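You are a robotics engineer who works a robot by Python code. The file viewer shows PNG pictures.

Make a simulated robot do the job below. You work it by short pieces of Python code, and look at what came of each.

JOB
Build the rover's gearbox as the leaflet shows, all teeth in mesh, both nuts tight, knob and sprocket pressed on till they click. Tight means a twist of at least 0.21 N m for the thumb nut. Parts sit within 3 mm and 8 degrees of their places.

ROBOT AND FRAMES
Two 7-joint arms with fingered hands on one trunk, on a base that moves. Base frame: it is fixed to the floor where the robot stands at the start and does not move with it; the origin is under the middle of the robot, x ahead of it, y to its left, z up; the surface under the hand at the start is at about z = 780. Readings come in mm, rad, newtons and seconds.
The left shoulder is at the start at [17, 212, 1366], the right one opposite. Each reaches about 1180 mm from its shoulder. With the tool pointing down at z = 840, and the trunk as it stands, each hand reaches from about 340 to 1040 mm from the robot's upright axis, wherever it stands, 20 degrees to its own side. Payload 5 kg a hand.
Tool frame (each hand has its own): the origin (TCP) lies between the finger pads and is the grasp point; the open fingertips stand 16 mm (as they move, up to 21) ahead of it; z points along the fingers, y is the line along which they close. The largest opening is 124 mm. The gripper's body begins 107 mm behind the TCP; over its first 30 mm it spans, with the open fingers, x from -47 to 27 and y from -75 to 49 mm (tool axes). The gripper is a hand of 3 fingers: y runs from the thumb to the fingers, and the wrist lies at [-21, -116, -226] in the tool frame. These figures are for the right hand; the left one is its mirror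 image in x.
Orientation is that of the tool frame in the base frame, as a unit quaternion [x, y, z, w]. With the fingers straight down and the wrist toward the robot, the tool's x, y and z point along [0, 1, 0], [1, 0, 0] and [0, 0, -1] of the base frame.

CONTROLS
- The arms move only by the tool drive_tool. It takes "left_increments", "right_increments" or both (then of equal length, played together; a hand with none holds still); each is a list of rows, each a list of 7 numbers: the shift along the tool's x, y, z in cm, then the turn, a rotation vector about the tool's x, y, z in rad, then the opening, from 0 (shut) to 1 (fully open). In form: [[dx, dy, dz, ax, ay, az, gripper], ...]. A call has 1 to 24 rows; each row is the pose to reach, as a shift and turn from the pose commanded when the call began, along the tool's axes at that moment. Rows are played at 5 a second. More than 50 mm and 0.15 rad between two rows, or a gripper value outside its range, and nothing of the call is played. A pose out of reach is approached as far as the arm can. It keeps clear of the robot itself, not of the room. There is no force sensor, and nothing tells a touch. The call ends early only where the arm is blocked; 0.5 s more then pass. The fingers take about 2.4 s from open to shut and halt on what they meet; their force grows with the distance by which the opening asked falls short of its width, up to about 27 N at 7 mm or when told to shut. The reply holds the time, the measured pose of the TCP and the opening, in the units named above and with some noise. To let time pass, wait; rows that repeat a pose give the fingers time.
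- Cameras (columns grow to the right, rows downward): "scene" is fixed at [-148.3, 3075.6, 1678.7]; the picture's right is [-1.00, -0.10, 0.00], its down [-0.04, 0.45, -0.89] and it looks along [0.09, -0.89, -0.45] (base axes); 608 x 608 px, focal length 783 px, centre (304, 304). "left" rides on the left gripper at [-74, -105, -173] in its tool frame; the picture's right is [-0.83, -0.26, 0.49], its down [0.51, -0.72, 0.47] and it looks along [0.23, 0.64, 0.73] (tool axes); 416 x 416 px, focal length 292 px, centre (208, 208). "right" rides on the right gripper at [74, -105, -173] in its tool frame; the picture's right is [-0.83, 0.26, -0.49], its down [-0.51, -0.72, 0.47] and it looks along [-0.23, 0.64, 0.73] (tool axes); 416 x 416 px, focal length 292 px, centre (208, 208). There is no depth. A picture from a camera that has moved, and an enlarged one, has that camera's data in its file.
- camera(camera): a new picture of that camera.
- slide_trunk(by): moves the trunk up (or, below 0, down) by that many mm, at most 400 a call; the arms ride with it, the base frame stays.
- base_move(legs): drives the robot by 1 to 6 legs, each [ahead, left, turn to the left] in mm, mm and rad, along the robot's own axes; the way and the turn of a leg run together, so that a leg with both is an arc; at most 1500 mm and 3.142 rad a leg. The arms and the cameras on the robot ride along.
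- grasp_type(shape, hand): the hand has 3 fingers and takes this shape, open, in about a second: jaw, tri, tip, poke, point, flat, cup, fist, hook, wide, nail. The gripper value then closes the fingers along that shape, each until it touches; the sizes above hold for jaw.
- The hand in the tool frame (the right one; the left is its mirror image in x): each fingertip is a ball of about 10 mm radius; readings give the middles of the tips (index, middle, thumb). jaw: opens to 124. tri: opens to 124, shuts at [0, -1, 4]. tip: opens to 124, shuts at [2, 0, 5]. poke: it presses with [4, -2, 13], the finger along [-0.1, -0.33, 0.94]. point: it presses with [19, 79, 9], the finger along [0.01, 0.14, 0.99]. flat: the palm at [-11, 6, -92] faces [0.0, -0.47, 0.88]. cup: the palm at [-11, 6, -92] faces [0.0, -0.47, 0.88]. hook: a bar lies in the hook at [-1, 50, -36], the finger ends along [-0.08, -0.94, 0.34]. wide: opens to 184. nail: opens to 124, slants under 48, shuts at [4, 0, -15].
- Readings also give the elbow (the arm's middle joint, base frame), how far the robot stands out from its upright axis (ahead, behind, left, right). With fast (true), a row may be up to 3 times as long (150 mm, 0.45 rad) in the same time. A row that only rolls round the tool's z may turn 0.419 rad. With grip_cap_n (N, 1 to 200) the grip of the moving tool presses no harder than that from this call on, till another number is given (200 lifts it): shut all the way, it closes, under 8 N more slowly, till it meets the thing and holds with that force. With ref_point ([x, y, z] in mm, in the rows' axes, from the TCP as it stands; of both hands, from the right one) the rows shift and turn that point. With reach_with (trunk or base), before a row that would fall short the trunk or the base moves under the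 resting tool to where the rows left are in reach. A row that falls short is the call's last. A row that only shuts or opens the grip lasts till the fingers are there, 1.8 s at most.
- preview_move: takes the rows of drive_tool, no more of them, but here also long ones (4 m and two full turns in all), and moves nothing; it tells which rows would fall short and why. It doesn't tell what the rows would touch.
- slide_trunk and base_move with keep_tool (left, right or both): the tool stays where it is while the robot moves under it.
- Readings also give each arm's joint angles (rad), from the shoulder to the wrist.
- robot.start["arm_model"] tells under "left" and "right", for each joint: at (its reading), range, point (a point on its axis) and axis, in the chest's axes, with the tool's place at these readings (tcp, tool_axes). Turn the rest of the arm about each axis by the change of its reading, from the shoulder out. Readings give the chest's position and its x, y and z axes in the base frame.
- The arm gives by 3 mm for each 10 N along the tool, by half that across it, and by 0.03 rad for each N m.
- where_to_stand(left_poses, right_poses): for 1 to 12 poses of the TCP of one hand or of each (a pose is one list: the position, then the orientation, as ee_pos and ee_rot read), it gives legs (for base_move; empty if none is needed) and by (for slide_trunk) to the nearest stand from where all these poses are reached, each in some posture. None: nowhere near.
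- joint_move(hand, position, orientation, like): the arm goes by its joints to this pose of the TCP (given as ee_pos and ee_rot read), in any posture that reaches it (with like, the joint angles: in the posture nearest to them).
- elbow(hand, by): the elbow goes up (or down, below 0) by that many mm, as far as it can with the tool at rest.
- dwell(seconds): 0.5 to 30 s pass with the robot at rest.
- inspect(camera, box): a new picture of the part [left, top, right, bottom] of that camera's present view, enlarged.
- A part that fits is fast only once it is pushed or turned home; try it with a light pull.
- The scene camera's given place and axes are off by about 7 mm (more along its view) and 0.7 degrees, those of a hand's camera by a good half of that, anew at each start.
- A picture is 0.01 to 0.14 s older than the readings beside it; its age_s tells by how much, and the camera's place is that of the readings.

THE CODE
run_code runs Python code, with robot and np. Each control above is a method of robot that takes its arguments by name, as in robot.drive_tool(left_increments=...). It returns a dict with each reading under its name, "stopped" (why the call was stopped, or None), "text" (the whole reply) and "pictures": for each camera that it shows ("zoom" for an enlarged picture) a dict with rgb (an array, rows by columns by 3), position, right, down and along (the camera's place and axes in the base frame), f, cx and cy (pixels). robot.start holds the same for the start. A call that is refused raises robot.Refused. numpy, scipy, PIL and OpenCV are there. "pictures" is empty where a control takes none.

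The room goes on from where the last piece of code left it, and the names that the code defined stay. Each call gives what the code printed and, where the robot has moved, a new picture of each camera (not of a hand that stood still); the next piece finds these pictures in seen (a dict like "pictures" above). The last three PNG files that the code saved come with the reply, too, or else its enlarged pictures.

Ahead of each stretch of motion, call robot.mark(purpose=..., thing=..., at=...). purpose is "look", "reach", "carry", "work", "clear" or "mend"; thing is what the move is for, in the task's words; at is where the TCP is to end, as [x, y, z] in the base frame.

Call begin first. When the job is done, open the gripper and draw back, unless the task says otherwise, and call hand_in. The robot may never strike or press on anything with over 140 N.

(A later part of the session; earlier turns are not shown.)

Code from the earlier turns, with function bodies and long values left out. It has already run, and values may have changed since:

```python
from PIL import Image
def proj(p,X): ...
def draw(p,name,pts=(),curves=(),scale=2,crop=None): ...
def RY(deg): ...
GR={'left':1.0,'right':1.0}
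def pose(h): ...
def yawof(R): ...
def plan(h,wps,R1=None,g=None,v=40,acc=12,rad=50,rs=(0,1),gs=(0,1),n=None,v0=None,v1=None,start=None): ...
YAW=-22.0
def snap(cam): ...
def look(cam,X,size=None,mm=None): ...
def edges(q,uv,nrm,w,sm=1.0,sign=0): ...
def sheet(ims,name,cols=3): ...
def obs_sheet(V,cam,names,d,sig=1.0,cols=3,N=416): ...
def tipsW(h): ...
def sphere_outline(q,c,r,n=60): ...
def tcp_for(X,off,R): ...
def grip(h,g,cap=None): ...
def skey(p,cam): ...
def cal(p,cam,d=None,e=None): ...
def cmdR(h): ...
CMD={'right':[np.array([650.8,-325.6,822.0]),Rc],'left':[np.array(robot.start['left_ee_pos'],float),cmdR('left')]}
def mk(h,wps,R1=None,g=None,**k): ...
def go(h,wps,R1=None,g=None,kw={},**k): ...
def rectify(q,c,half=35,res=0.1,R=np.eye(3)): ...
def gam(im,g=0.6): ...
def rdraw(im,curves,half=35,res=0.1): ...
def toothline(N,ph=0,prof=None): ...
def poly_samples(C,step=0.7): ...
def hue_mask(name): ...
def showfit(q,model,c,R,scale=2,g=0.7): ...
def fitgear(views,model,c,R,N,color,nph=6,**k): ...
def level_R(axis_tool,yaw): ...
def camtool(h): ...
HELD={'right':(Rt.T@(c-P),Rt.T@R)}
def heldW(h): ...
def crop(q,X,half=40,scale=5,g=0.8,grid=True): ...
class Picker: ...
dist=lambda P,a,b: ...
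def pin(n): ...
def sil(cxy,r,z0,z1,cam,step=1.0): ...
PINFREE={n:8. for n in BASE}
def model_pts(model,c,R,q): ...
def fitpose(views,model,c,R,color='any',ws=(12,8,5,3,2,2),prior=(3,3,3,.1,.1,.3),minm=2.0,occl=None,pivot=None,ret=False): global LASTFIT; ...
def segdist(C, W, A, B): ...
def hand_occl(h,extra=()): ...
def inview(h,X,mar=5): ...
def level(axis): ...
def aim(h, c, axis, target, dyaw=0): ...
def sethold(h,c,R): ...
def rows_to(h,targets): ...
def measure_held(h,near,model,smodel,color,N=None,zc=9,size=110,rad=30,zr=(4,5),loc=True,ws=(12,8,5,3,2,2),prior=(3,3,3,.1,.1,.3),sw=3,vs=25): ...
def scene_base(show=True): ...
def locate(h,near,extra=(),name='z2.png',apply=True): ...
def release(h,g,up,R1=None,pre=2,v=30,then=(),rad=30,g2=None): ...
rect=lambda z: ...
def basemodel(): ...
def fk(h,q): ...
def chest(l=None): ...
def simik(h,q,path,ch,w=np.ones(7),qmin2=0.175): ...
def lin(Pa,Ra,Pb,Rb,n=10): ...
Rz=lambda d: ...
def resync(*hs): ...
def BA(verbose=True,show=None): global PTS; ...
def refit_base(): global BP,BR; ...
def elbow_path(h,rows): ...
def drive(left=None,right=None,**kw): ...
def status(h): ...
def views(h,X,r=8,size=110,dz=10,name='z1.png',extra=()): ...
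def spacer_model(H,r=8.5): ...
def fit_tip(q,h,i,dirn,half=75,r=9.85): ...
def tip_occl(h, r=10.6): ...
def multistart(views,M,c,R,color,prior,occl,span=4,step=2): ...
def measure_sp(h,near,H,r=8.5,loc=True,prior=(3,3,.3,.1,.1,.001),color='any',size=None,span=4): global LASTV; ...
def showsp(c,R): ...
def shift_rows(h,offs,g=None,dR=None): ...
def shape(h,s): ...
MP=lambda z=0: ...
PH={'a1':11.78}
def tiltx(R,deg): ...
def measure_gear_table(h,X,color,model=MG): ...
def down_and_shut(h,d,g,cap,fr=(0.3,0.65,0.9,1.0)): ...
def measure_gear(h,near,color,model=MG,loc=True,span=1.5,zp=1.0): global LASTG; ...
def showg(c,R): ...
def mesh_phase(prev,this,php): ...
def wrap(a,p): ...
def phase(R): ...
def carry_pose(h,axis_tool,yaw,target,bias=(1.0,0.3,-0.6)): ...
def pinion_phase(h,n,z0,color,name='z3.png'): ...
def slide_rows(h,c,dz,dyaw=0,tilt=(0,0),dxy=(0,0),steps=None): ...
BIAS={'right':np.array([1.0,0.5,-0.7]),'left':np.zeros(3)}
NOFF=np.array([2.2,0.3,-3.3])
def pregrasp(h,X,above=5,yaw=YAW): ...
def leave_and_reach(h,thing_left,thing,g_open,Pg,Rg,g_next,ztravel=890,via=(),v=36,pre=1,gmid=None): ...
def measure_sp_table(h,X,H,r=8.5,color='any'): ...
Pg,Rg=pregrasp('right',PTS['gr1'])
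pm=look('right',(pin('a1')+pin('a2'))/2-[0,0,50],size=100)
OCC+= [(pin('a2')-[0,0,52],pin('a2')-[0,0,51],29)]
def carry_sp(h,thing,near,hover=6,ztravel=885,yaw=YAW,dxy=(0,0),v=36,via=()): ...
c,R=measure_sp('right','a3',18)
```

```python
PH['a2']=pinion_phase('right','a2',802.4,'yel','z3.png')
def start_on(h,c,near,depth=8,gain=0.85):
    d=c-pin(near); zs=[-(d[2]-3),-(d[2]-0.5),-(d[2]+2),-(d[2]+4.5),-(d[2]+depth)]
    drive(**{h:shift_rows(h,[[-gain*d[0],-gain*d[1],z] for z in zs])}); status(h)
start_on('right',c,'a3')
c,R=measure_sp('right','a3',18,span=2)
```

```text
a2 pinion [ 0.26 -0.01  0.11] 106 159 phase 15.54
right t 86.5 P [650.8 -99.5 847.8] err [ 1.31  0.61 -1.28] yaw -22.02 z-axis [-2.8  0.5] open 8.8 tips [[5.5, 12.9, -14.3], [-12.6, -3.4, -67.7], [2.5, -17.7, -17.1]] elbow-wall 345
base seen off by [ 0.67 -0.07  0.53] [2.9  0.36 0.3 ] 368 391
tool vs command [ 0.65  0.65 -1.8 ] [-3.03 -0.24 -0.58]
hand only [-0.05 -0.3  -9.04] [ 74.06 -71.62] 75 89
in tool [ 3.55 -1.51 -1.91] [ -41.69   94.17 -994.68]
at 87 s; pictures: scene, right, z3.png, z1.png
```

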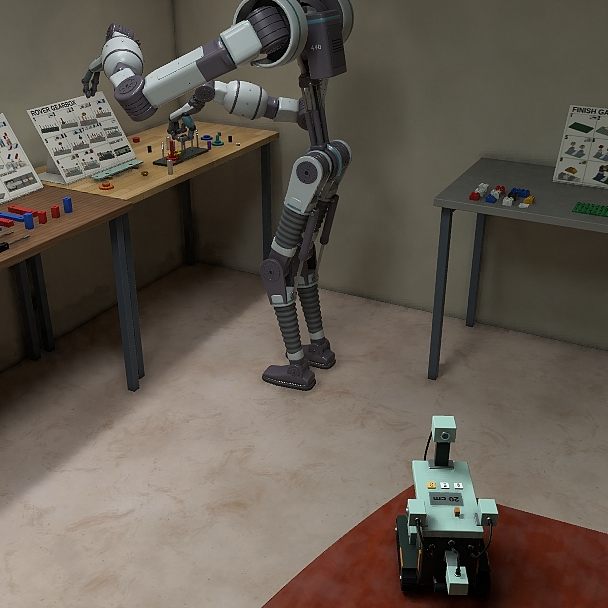

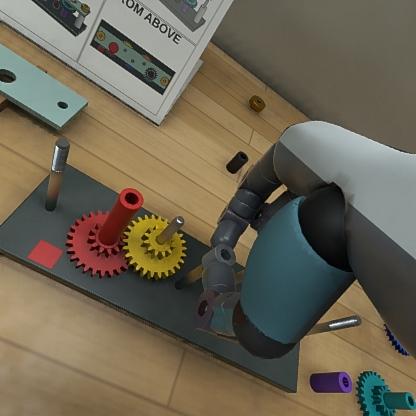

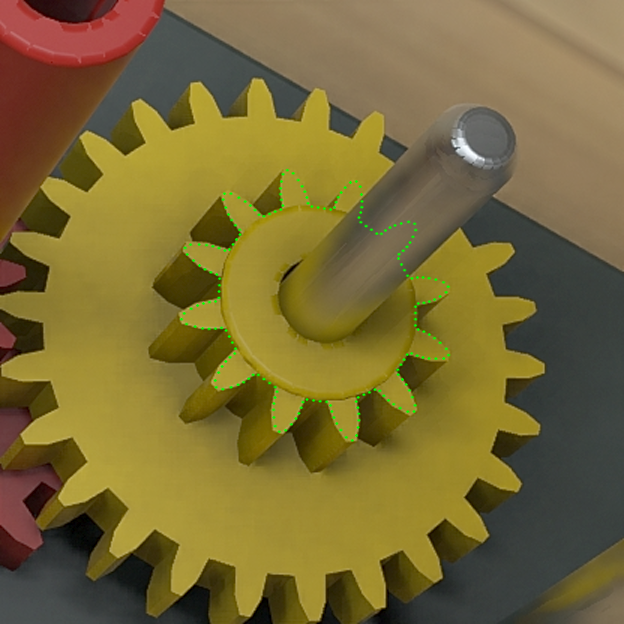

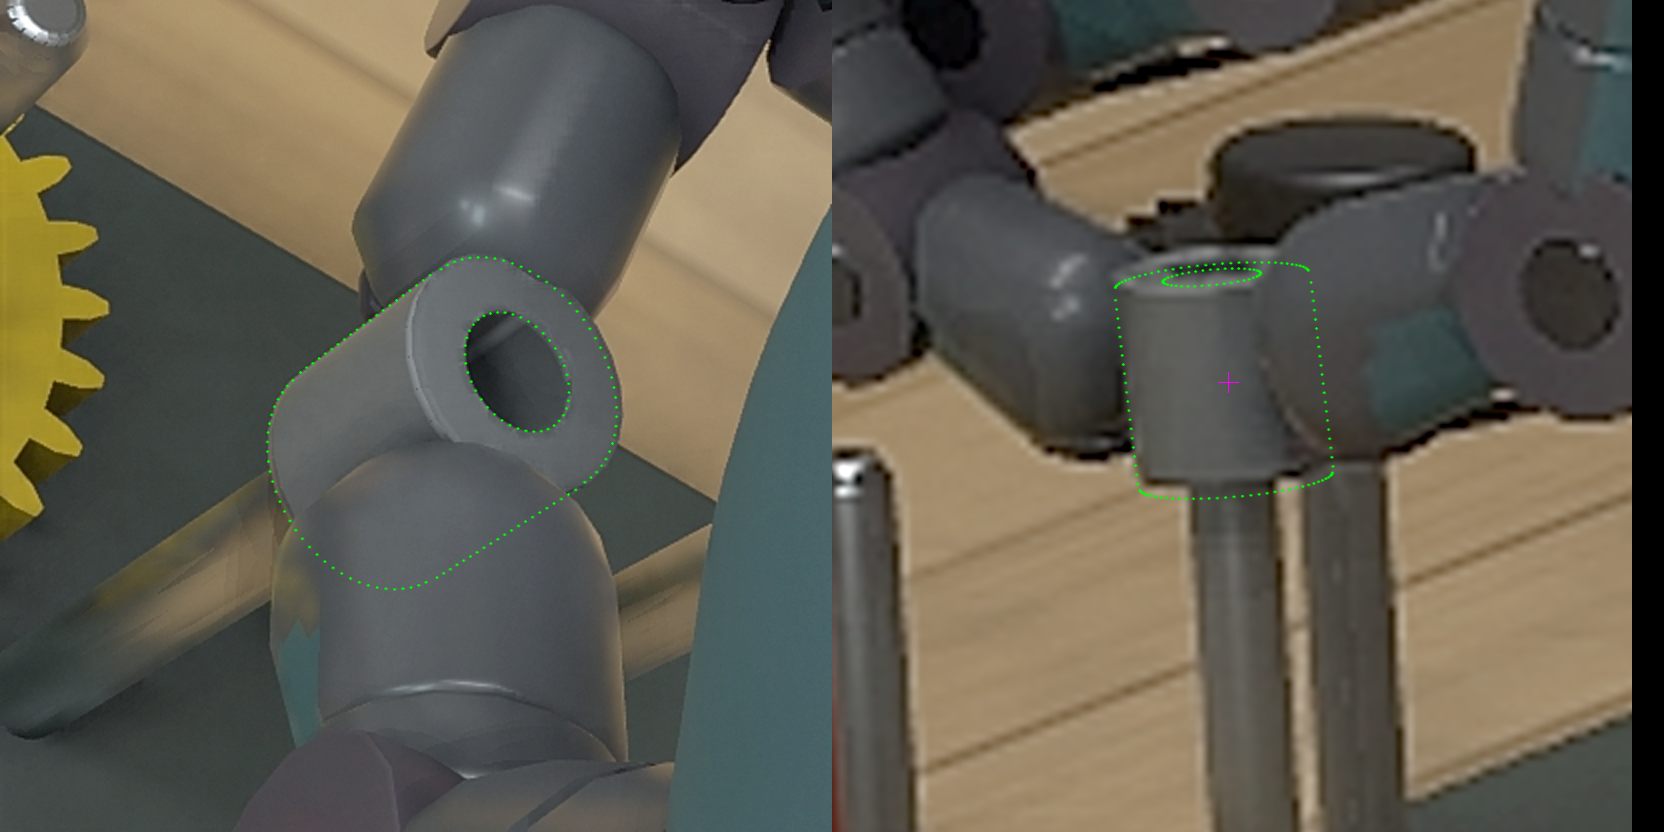

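```python
drive(right=shift_rows('right',[[0.2*min(1,-z/10),-0.3*min(1,-z/10),z] for z in(-4,-11,-19,-26,-30)])); status('right')
def pregrasp(h,X,above=5,yaw=YAW,tilt=-3.0):
    Rg=tiltx(RY(yaw),tilt); o=np.array([3.0,-0.5,-3.3])*[1 if h=='right' else -1,1,1]
    return tcp_for(np.array(X)+[0,0,above]-BIAS[h],o,Rg),Rg
Pg,Rg=pregrasp('right',PTS['blue'])
leave_and_reach('right','grey spacer','blue gear',0.22,Pg,Rg,0.27,v=40)
c,R,q=measure_gear_table('right',PTS['blue'],'blue')
print(fit_tip(q,'right',0,[0,-1,0.6]),fit_tip(q,'right',2,[0,1,0.3],r=10.6))
```

```text
right t 87.9 P [ 649.4 -100.   818.2] err [-0.29  0.41 -0.88] yaw -21.86 z-axis [0. 0.] open 8.9 tips [[5.5, 12.9, -14.3], [-12.6, -3.4, -67.7], [2.5, -17.7, -17.1]] elbow-wall 350
right t 92.9 P [ 617.  -427.8  799. ] err [ 1.76  1.77 -0.53] yaw -22.17 z-axis [ 46.6 -19.2] open 33.0 tips [[3.7, 26.9, -14.7], [-12.7, -4.6, -56.8], [3.3, -28.0, -16.4]] elbow-wall 244
[ 616.42 -426.56  779.13] 308 382 phase 13.182199157749434 hub top in tool [ 0.93 -1.1   1.81]
(array([  2.32,  25.93, -14.7 ]), np.float64(0.7407407407407407)) (array([  0.18, -26.01, -16.4 ]), np.float64(0.9428571428571428))
at 93 s; pictures: scene, right, z1.png
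```

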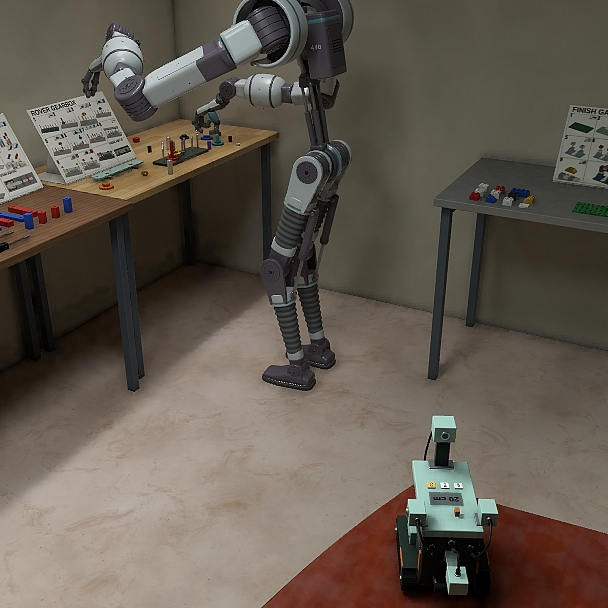

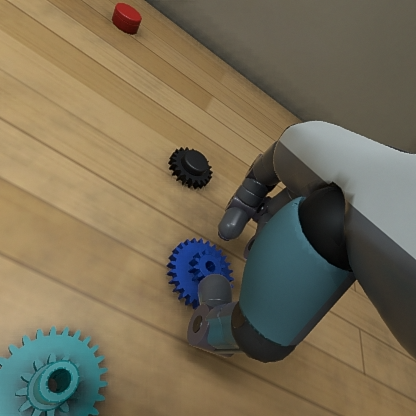

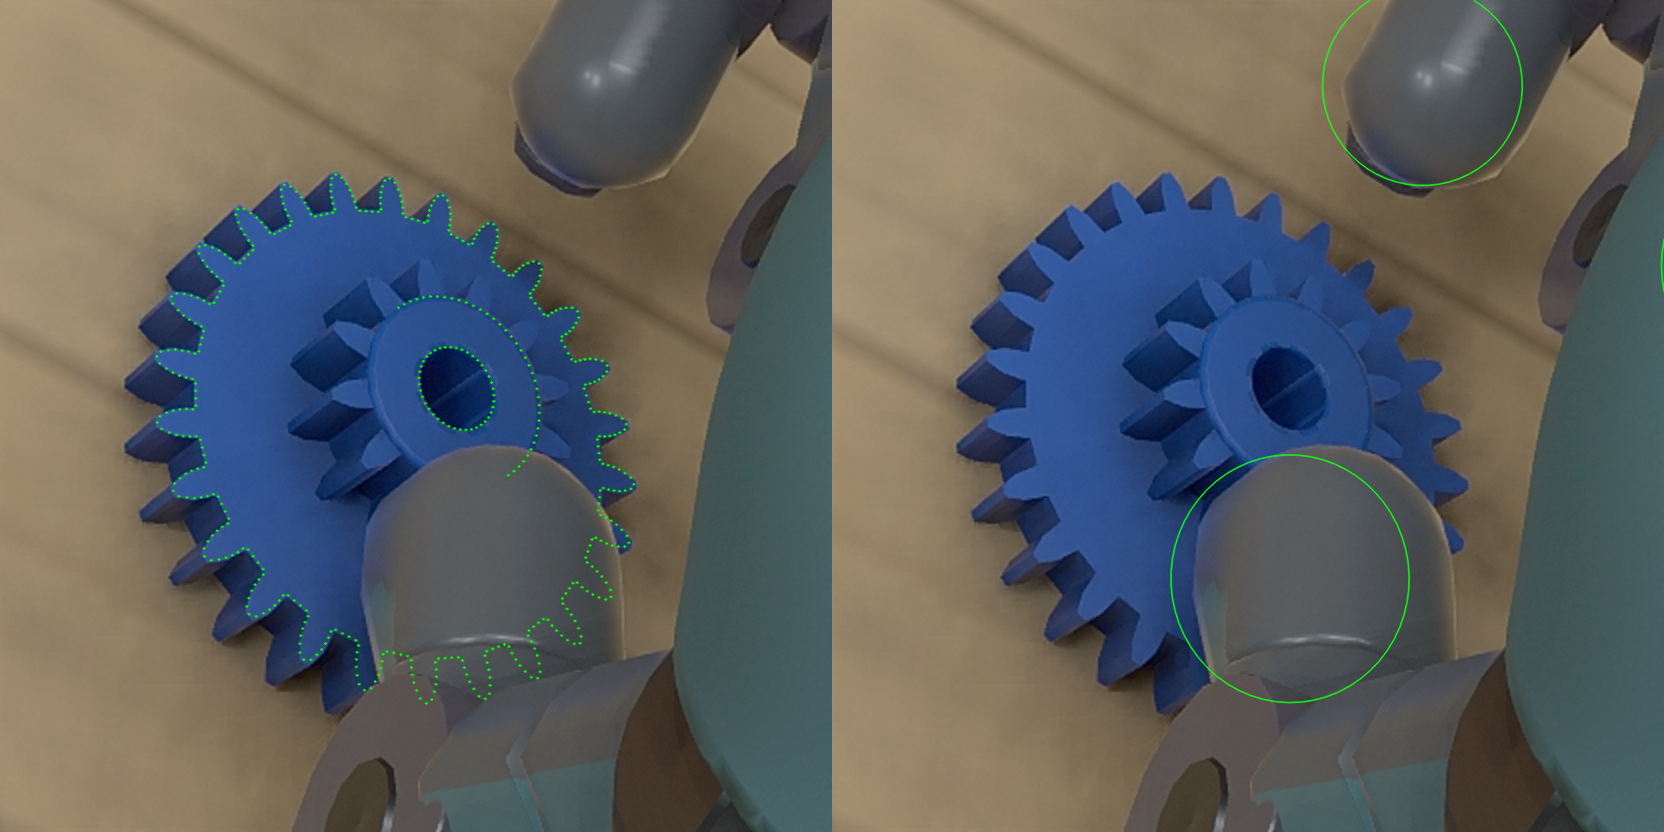

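```python
down_and_shut('right',[-0.7,-0.6,16.4],0.27,6,fr=(0.25,0.6,0.87,1.0))
c,R,q=measure_gear_table('right',PTS['blue'],'blue'); sethold('right',c,R)
def side(X,name='z2.png',s=8):
    snap('scene'); qs=cal(look('scene',X),'scene'); u,v=(proj(qs,np.array(X)+[0,0,12])*s).astype(int)
    Image.fromarray(gam(draw(qs,None,scale=s)[max(v-300,0):v+300,max(u-500,0):u+500])).save(name)
side(c)
```

```text
right t 94.6 P [ 616.9 -429.5  782.5] err [ 1.69  0.82 -0.63] yaw -22.17 z-axis [ 46.6 -19.2] open 31.5 tips [[3.9, 25.6, -15.3], [-12.7, -4.6, -56.8], [2.9, -22.3, -17.0]] elbow-wall 249
[ 619.22 -427.18  779.14] 325 370 phase 0.3697362921635872 hub top in tool [  3.02   2.01 -14.55]
in tool [3.02 1.11 3.42] [   3.6    42.57 -999.09]
at 95 s; pictures: scene, right, z1.png, z2.png
```

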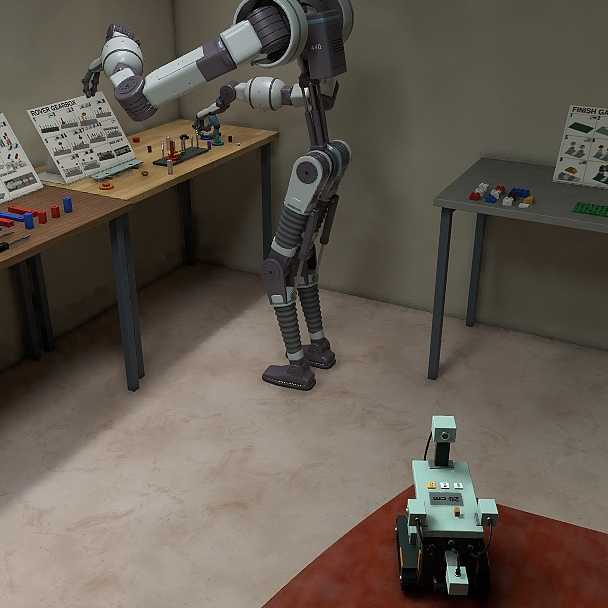

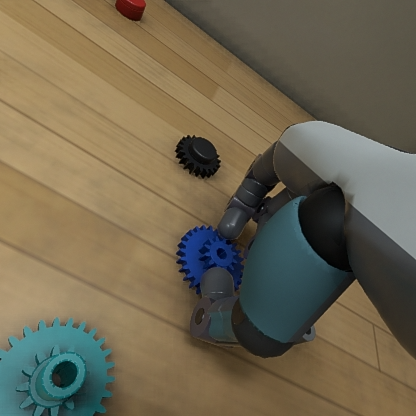

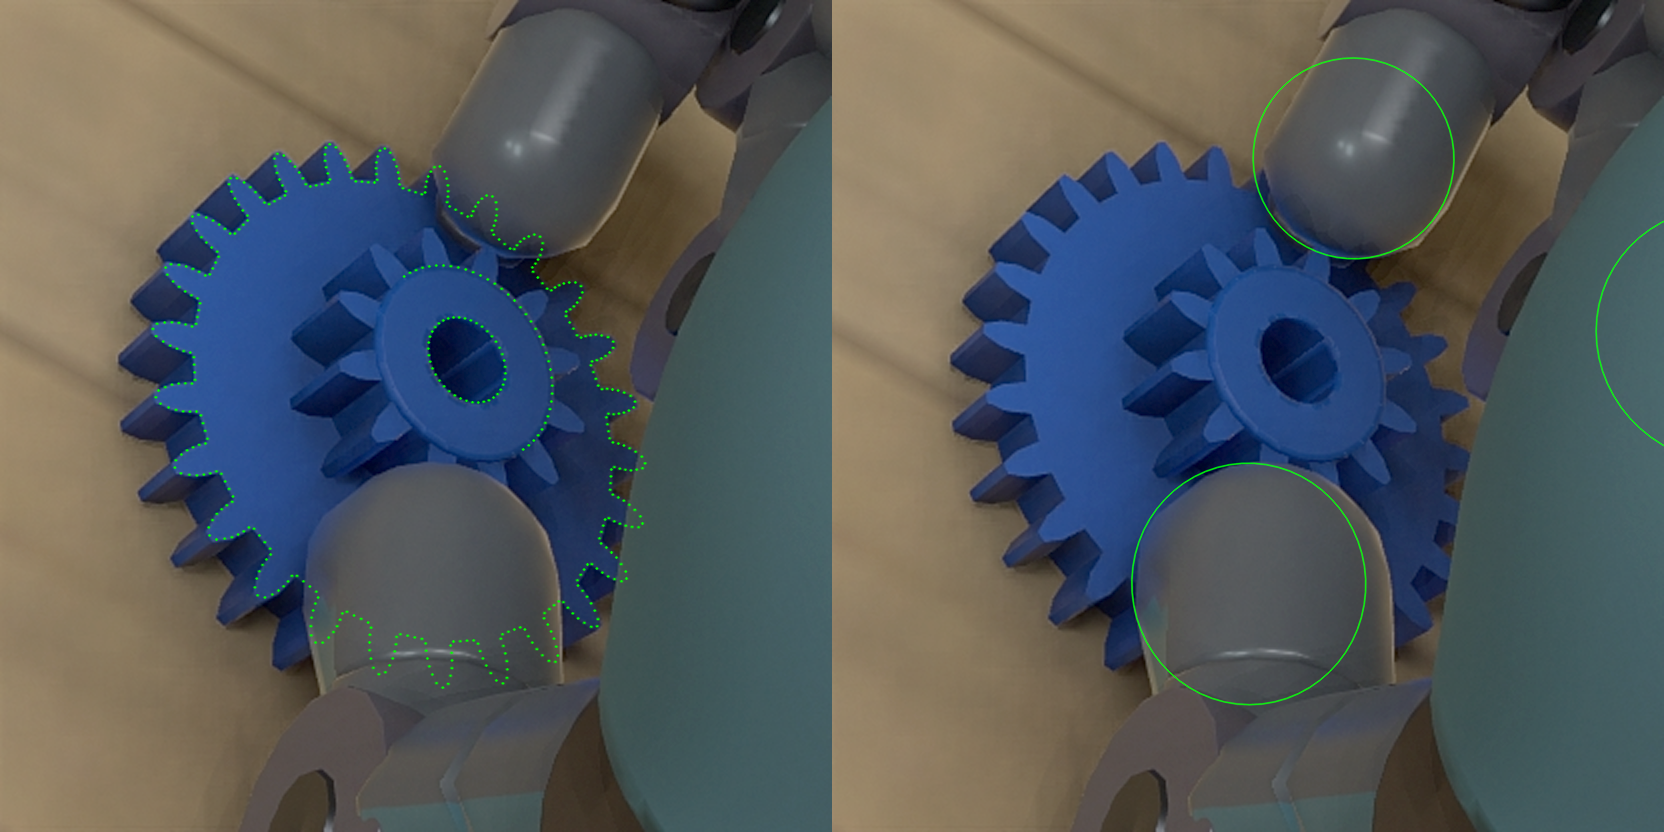

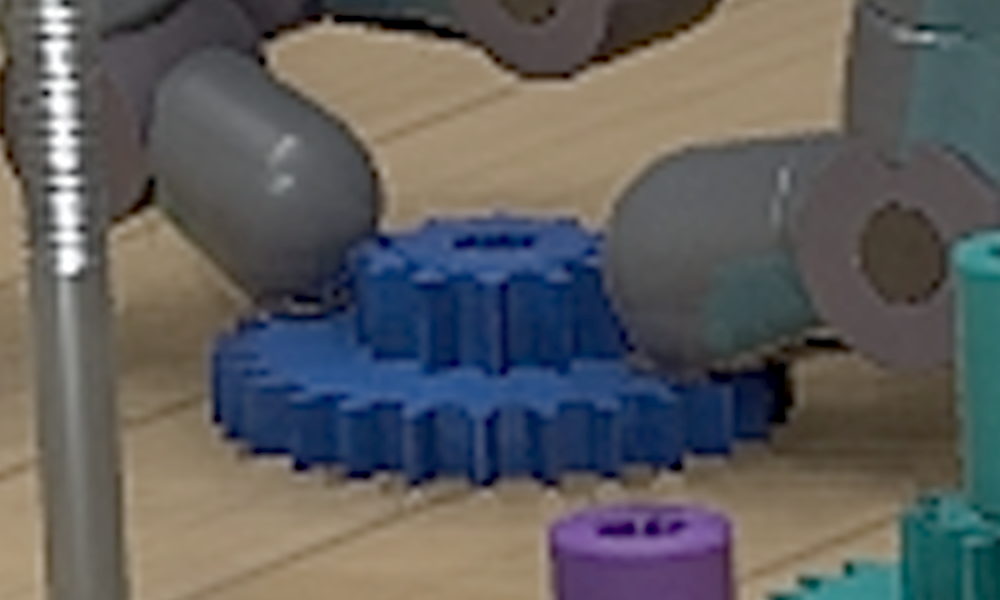

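```python
robot.mark(purpose='carry',thing='blue gear',at=(pin('a3')+[0,0,-42]).tolist())
drive(right=shift_rows('right',[[0,0,z] for z in (0.4,0.7,0.9,1.1,1.5,4,9,14)])); status('right')
c,R=measure_gear('right',None,'blue',loc=False,zp=3,span=2)
```

```text
right t 96.7 P [ 615.7 -429.1  796.4] err [ 0.49  1.22 -0.73] yaw -22.17 z-axis [ 46.6 -19.2] open 19.0 tips [[5.4, 20.5, -14.2], [-12.7, -4.6, -56.8], [2.7, -17.3, -17.4]] elbow-wall 244
hand only [ 616.86 -427.87  792.99] [ 18.16 -63.29] 38 45 phase 10.04
in tool [1.58 0.43 3.43] [ -51.95   90.98 -994.5 ]
at 97 s; pictures: scene, right, z1.png
```

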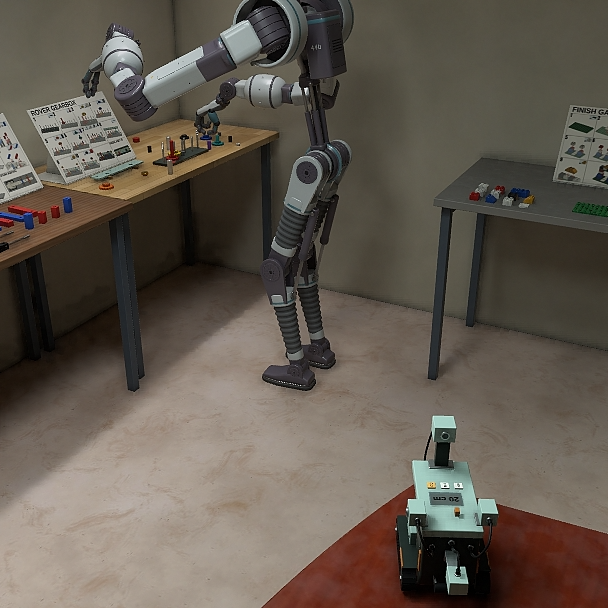

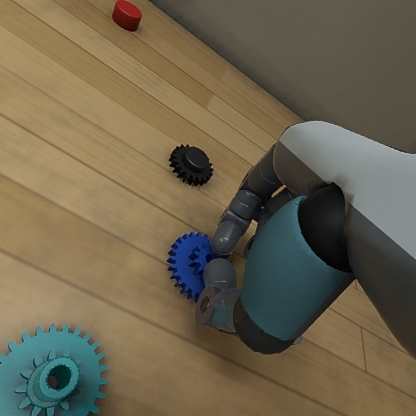

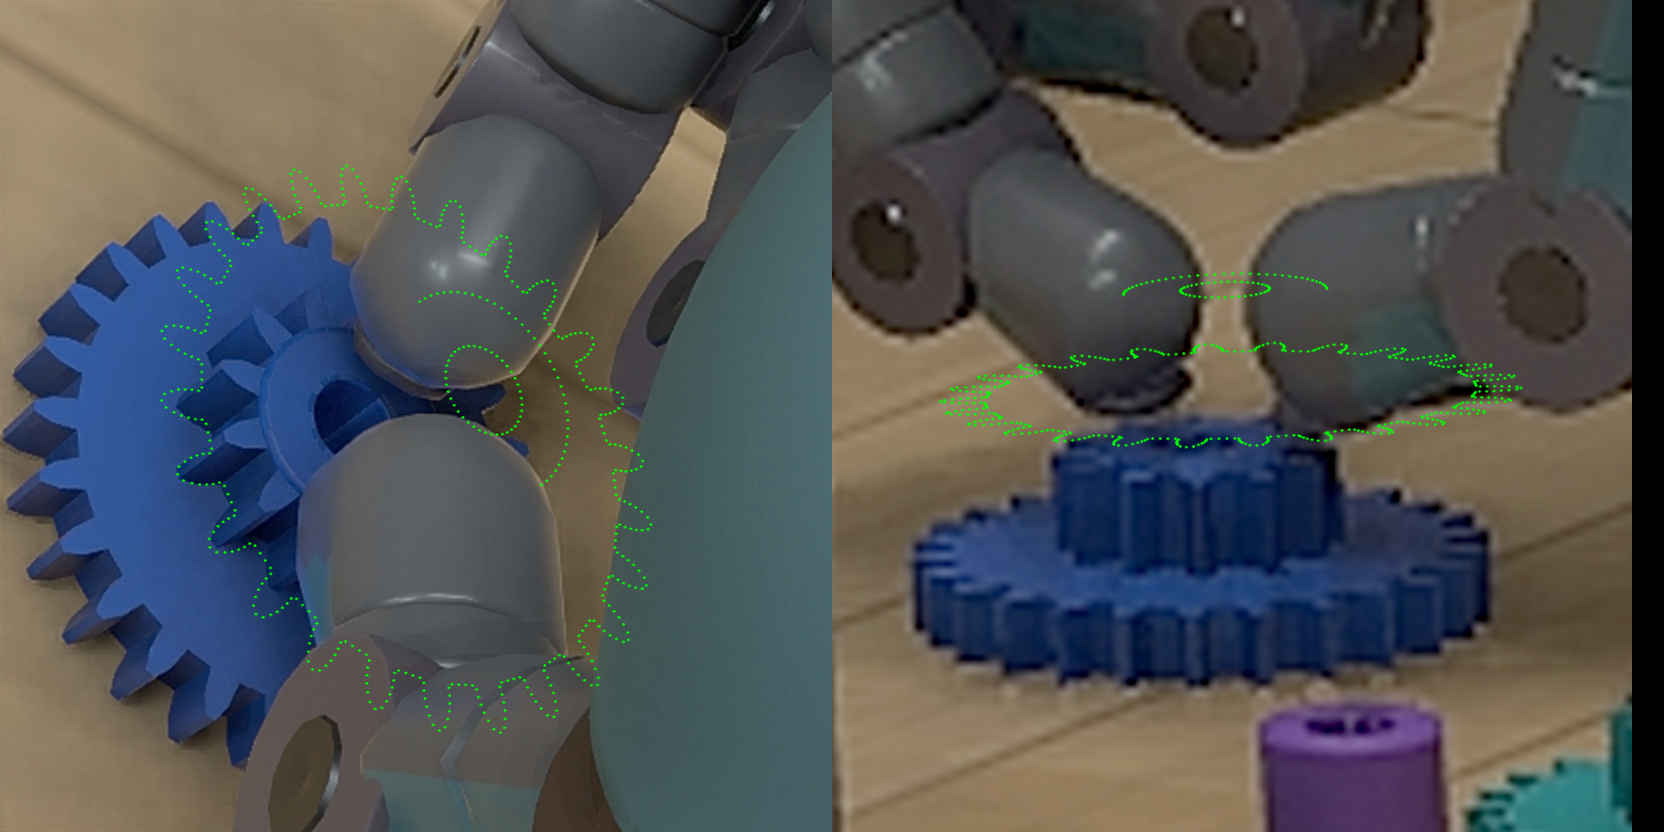

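```python
robot.mark(purpose='mend',thing='blue gear',at=[617,-429,784.5])
drive(right=shift_rows('right',[[0,0,0]],0.27)); status('right')
c,R,q=measure_gear_table('right',[619,-427.2,797.1],'blue')
print(fit_tip(q,'right',0,[0,-1,0.6]),fit_tip(q,'right',2,[0,1,0.3],r=10.6))
```

```text
right t 98.2 P [ 615.7 -429.2  796.2] err [ 0.49  1.12 -0.93] yaw -22.17 z-axis [ 46.6 -19.2] open 33.7 tips [[4.5, 27.2, -15.0], [-12.4, -4.0, -56.3], [2.8, -27.0, -17.4]] elbow-wall 244
[ 619.08 -423.93  779.13] 364 385 phase 3.182933077904649 hub top in tool [ 6.16  1.19 -0.87]
(array([  4.34,  25.64, -15.  ]), np.float64(0.75)) (array([  3.26, -28.71, -17.4 ]), np.float64(0.8857142857142857))
at 98 s; pictures: scene, right, z1.png
```

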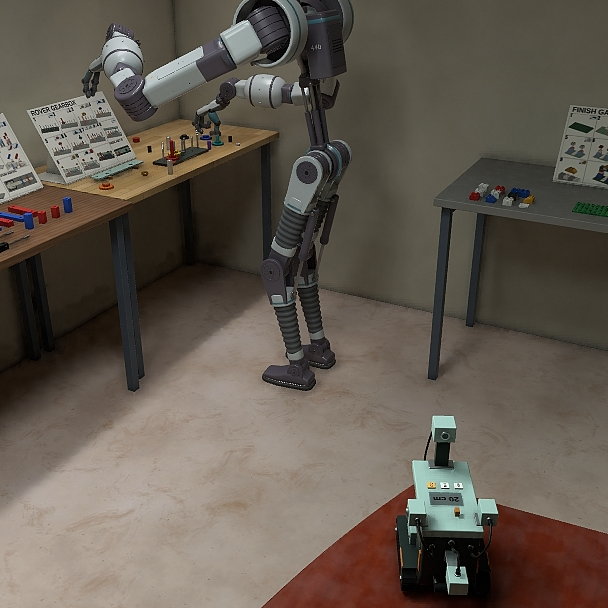

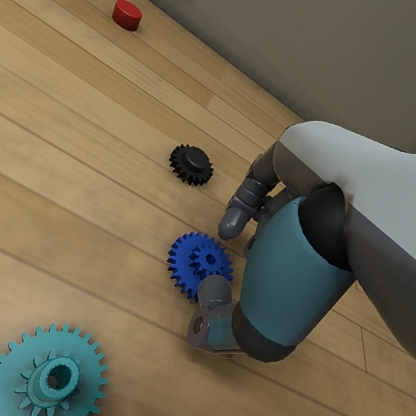

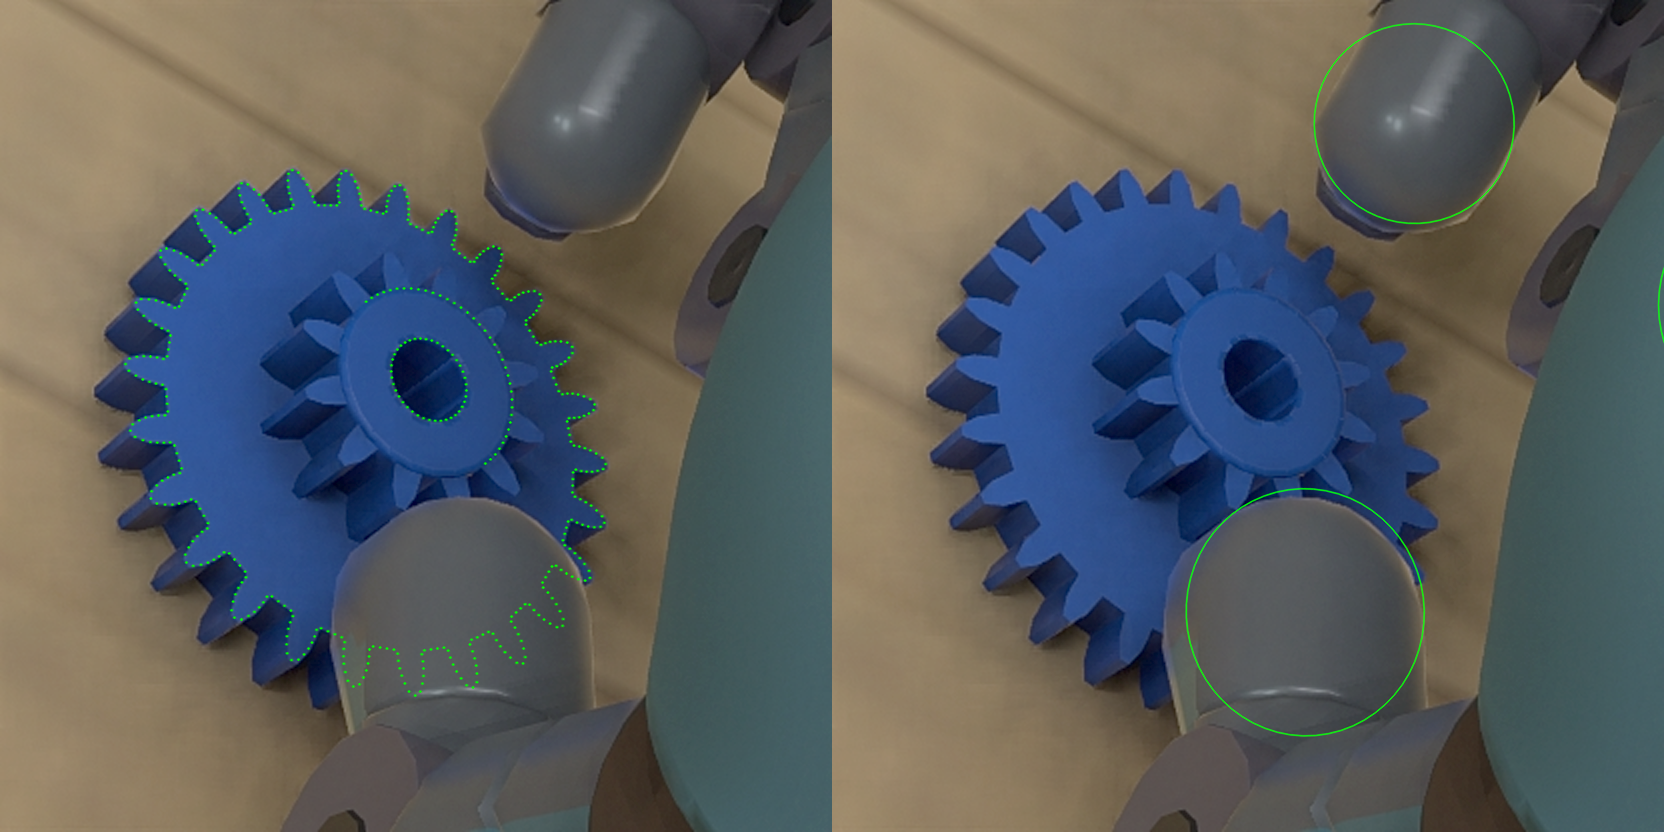

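```python
down_and_shut('right',[2.7,1.8,11.3],0.27,7,fr=(0.3,0.7,1.0))
c,R,q=measure_gear_table('right',[619,-424,797.1],'blue'); sethold('right',c,R); side(c)
```

```text
right t 100.4 P [ 621.1 -428.7  784.2] err [ 2.66  0.01 -1.74] yaw -22.17 z-axis [ 46.6 -19.2] open 22.1 tips [[5.6, 18.3, -15.4], [-13.3, -4.7, -62.0], [3.1, -22.7, -17.0]] elbow-wall 251
[ 619.7  -426.81  779.13] 319 360 phase 3.3071618658682618 hub top in tool [  1.22  -1.36 -13.01]
in tool [ 1.22 -2.26  4.96] [   3.48   46.17 -998.93]
at 100 s; pictures: scene, right, z1.png, z2.png
```

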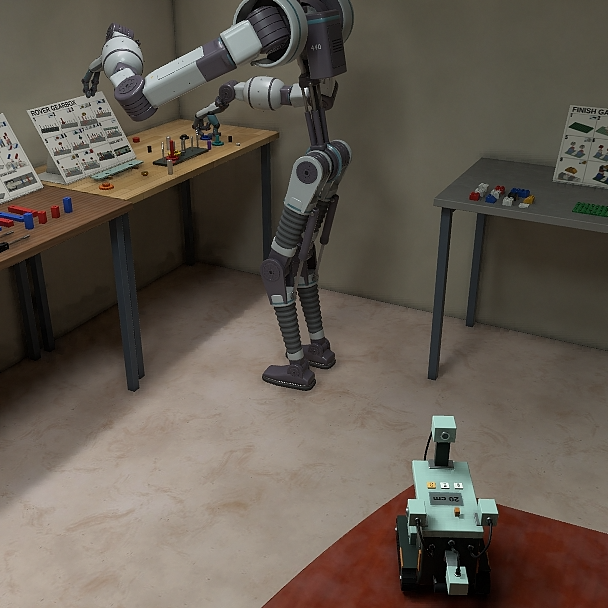

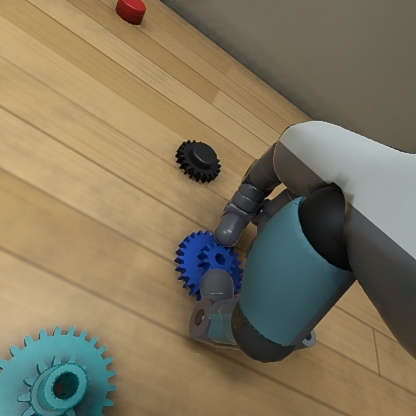

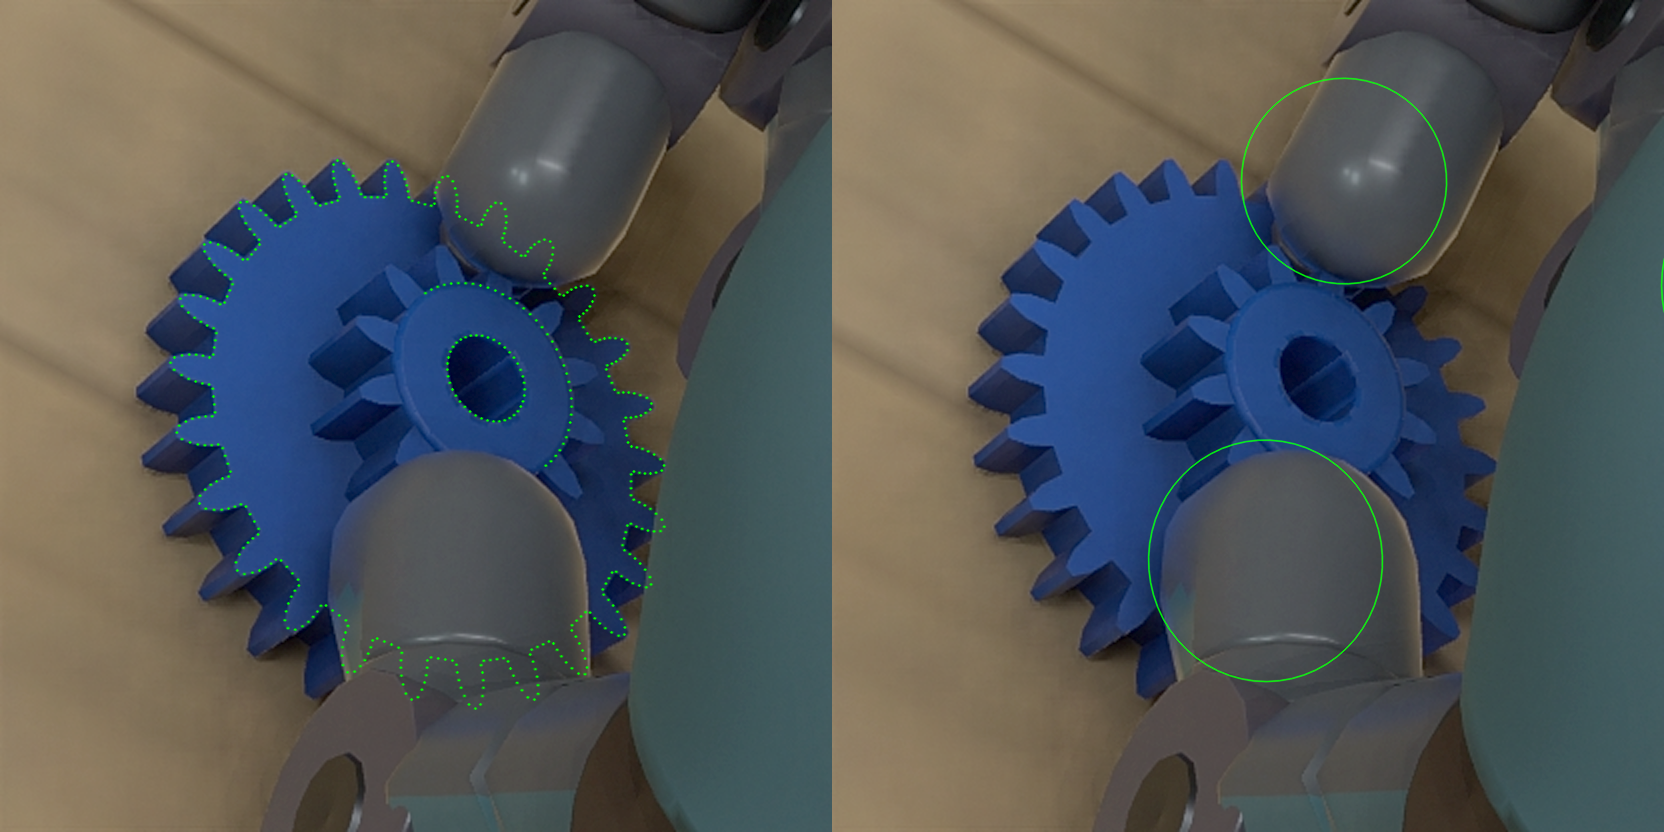

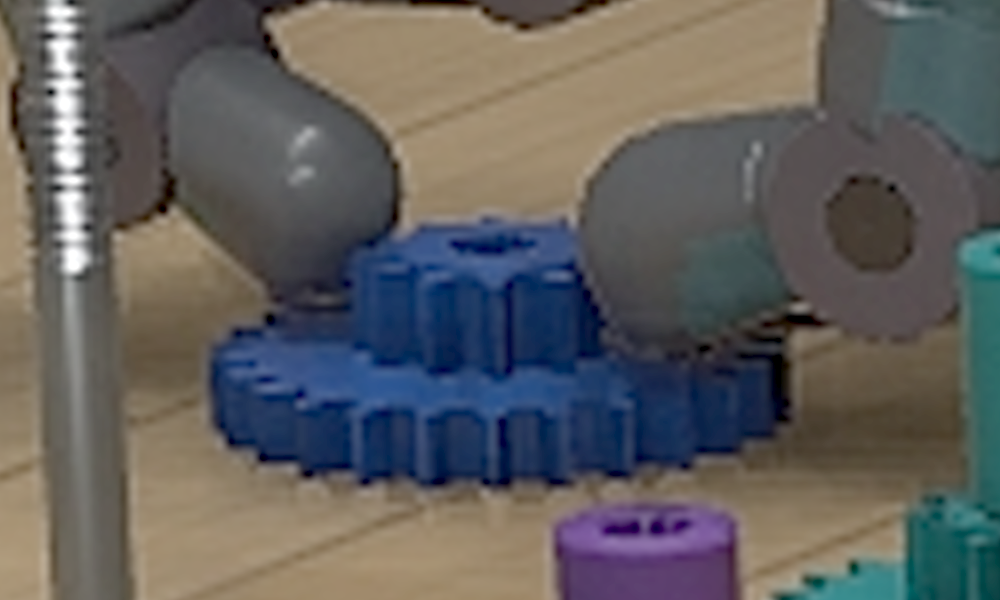

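```python
robot.mark(purpose='carry',thing='blue gear',at=(pin('a3')+[0,0,-42]).tolist())
drive(right=shift_rows('right',[[0,0,z] for z in (1,4,9,14)])); status('right')
c,R=measure_gear('right',None,'blue',loc=False,zp=3,span=2)
```

```text
right t 101.7 P [ 619.4 -427.4  798.7] err [ 0.96  1.31 -1.24] yaw -22.17 z-axis [ 46.6 -19.2] open 18.7 tips [[5.3, 17.9, -14.4], [-12.5, -3.1, -70.4], [2.7, -23.3, -16.2]] elbow-wall 244
hand only [ 618.28 -424.    790.74] [-7.05 -2.37] 355 371 phase 4.31
in tool [ 2.73 -2.72  7.83] [  -5.05   44.81 -998.98]
at 102 s; pictures: scene, right, z1.png
```

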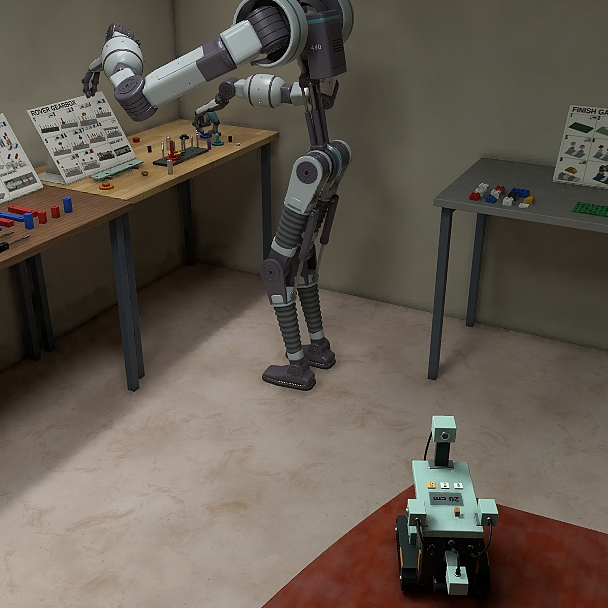

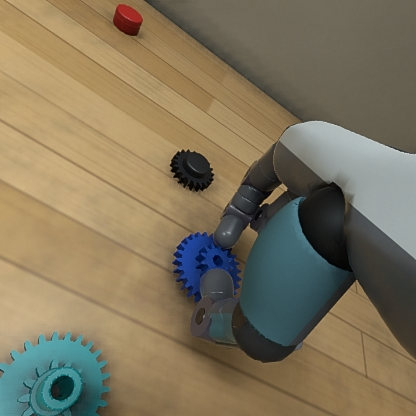

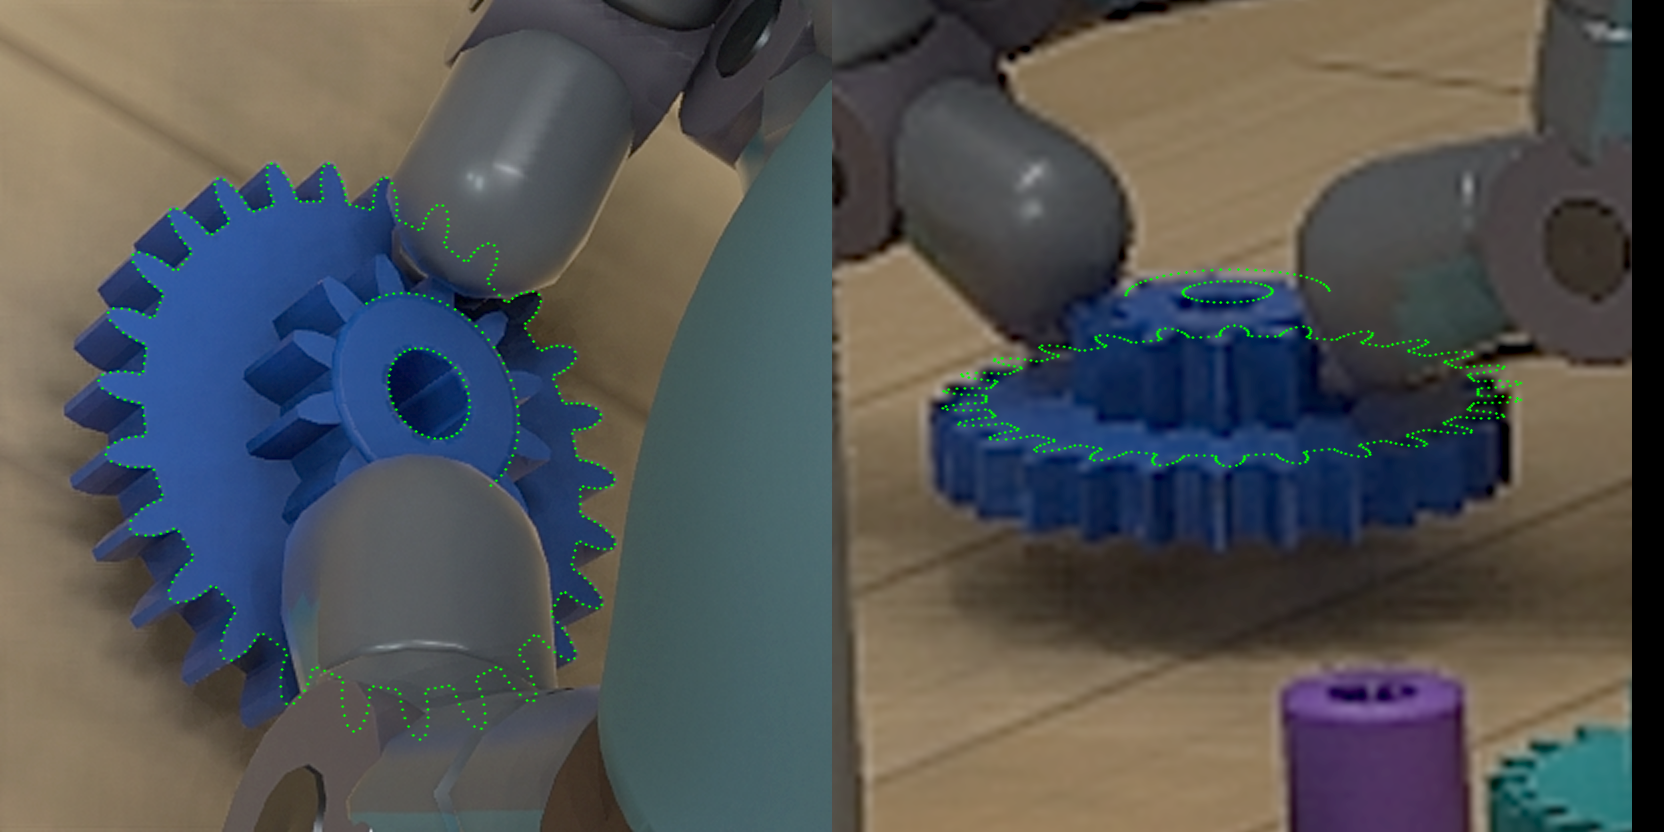

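```python
def carry_gear(h,thing,prev,near,R,hover=6,dxy=(0,0),v=34,ztravel=890,dy_extra=0,via=()):
    want=mesh_phase(prev,near,PH[prev]); dy=wrap(want-phase(R),360/26)+dy_extra; print('want',want,'turn',dy)
    Pg,Rg=carry_pose(h,HELD[h][1][:,2],yawof(pose(h)[1])+dy,pin(near)+np.r_[dxy,hover],BIAS[h]); P=CMD[h][0]; zt=ztravel+HELD[h][0][2]+8
    go(h,[(P[0],P[1],zt)]+list(via)+[(Pg[0],Pg[1],zt),Pg],Rg,v=v,acc=7,rad=30,rs=(0.1,0.8))
HELD['right']=(HELD['right'][0]+[-0.3,0.4,0.6],HELD['right'][1])
carry_gear('right','blue gear','a2','a3',R)
c,R=measure_gear('right','a3','blue',zp=2)
PH['a2']=pinion_phase('right','a2',802.4,'yel',None); print(mesh_phase('a2','a3',PH['a2']))
```

```text
want 11.758798696126696 turn -6.394319378286976
right t 105.7 P [651.  -97.7 871.6] err [ 1.32  1.13 -1.86] yaw -28.24 z-axis [ 36.3 -29.5] open 17.9 tips [[5.3, 17.9, -14.4], [-12.5, -2.4, -70.9], [3.0, -22.2, -16.4]] elbow-wall 355
base seen off by [-0.32 -0.44 -0.12] [1.13 0.23 0.71] 309 330
tool vs command [ 1.63  1.58 -1.74] [-5.02  0.56  4.78]
hand only [1.   1.02 6.14] [ 4.83 -2.04] 342 360 phase 12.27
in tool [ 2.59 -1.91  7.26] [  -9.24   51.91 -998.61]
a2 pinion [0.27 0.03 0.11] 114 165 phase 14.82
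12.09027184792825
at 106 s; pictures: scene, right, z1.png
```

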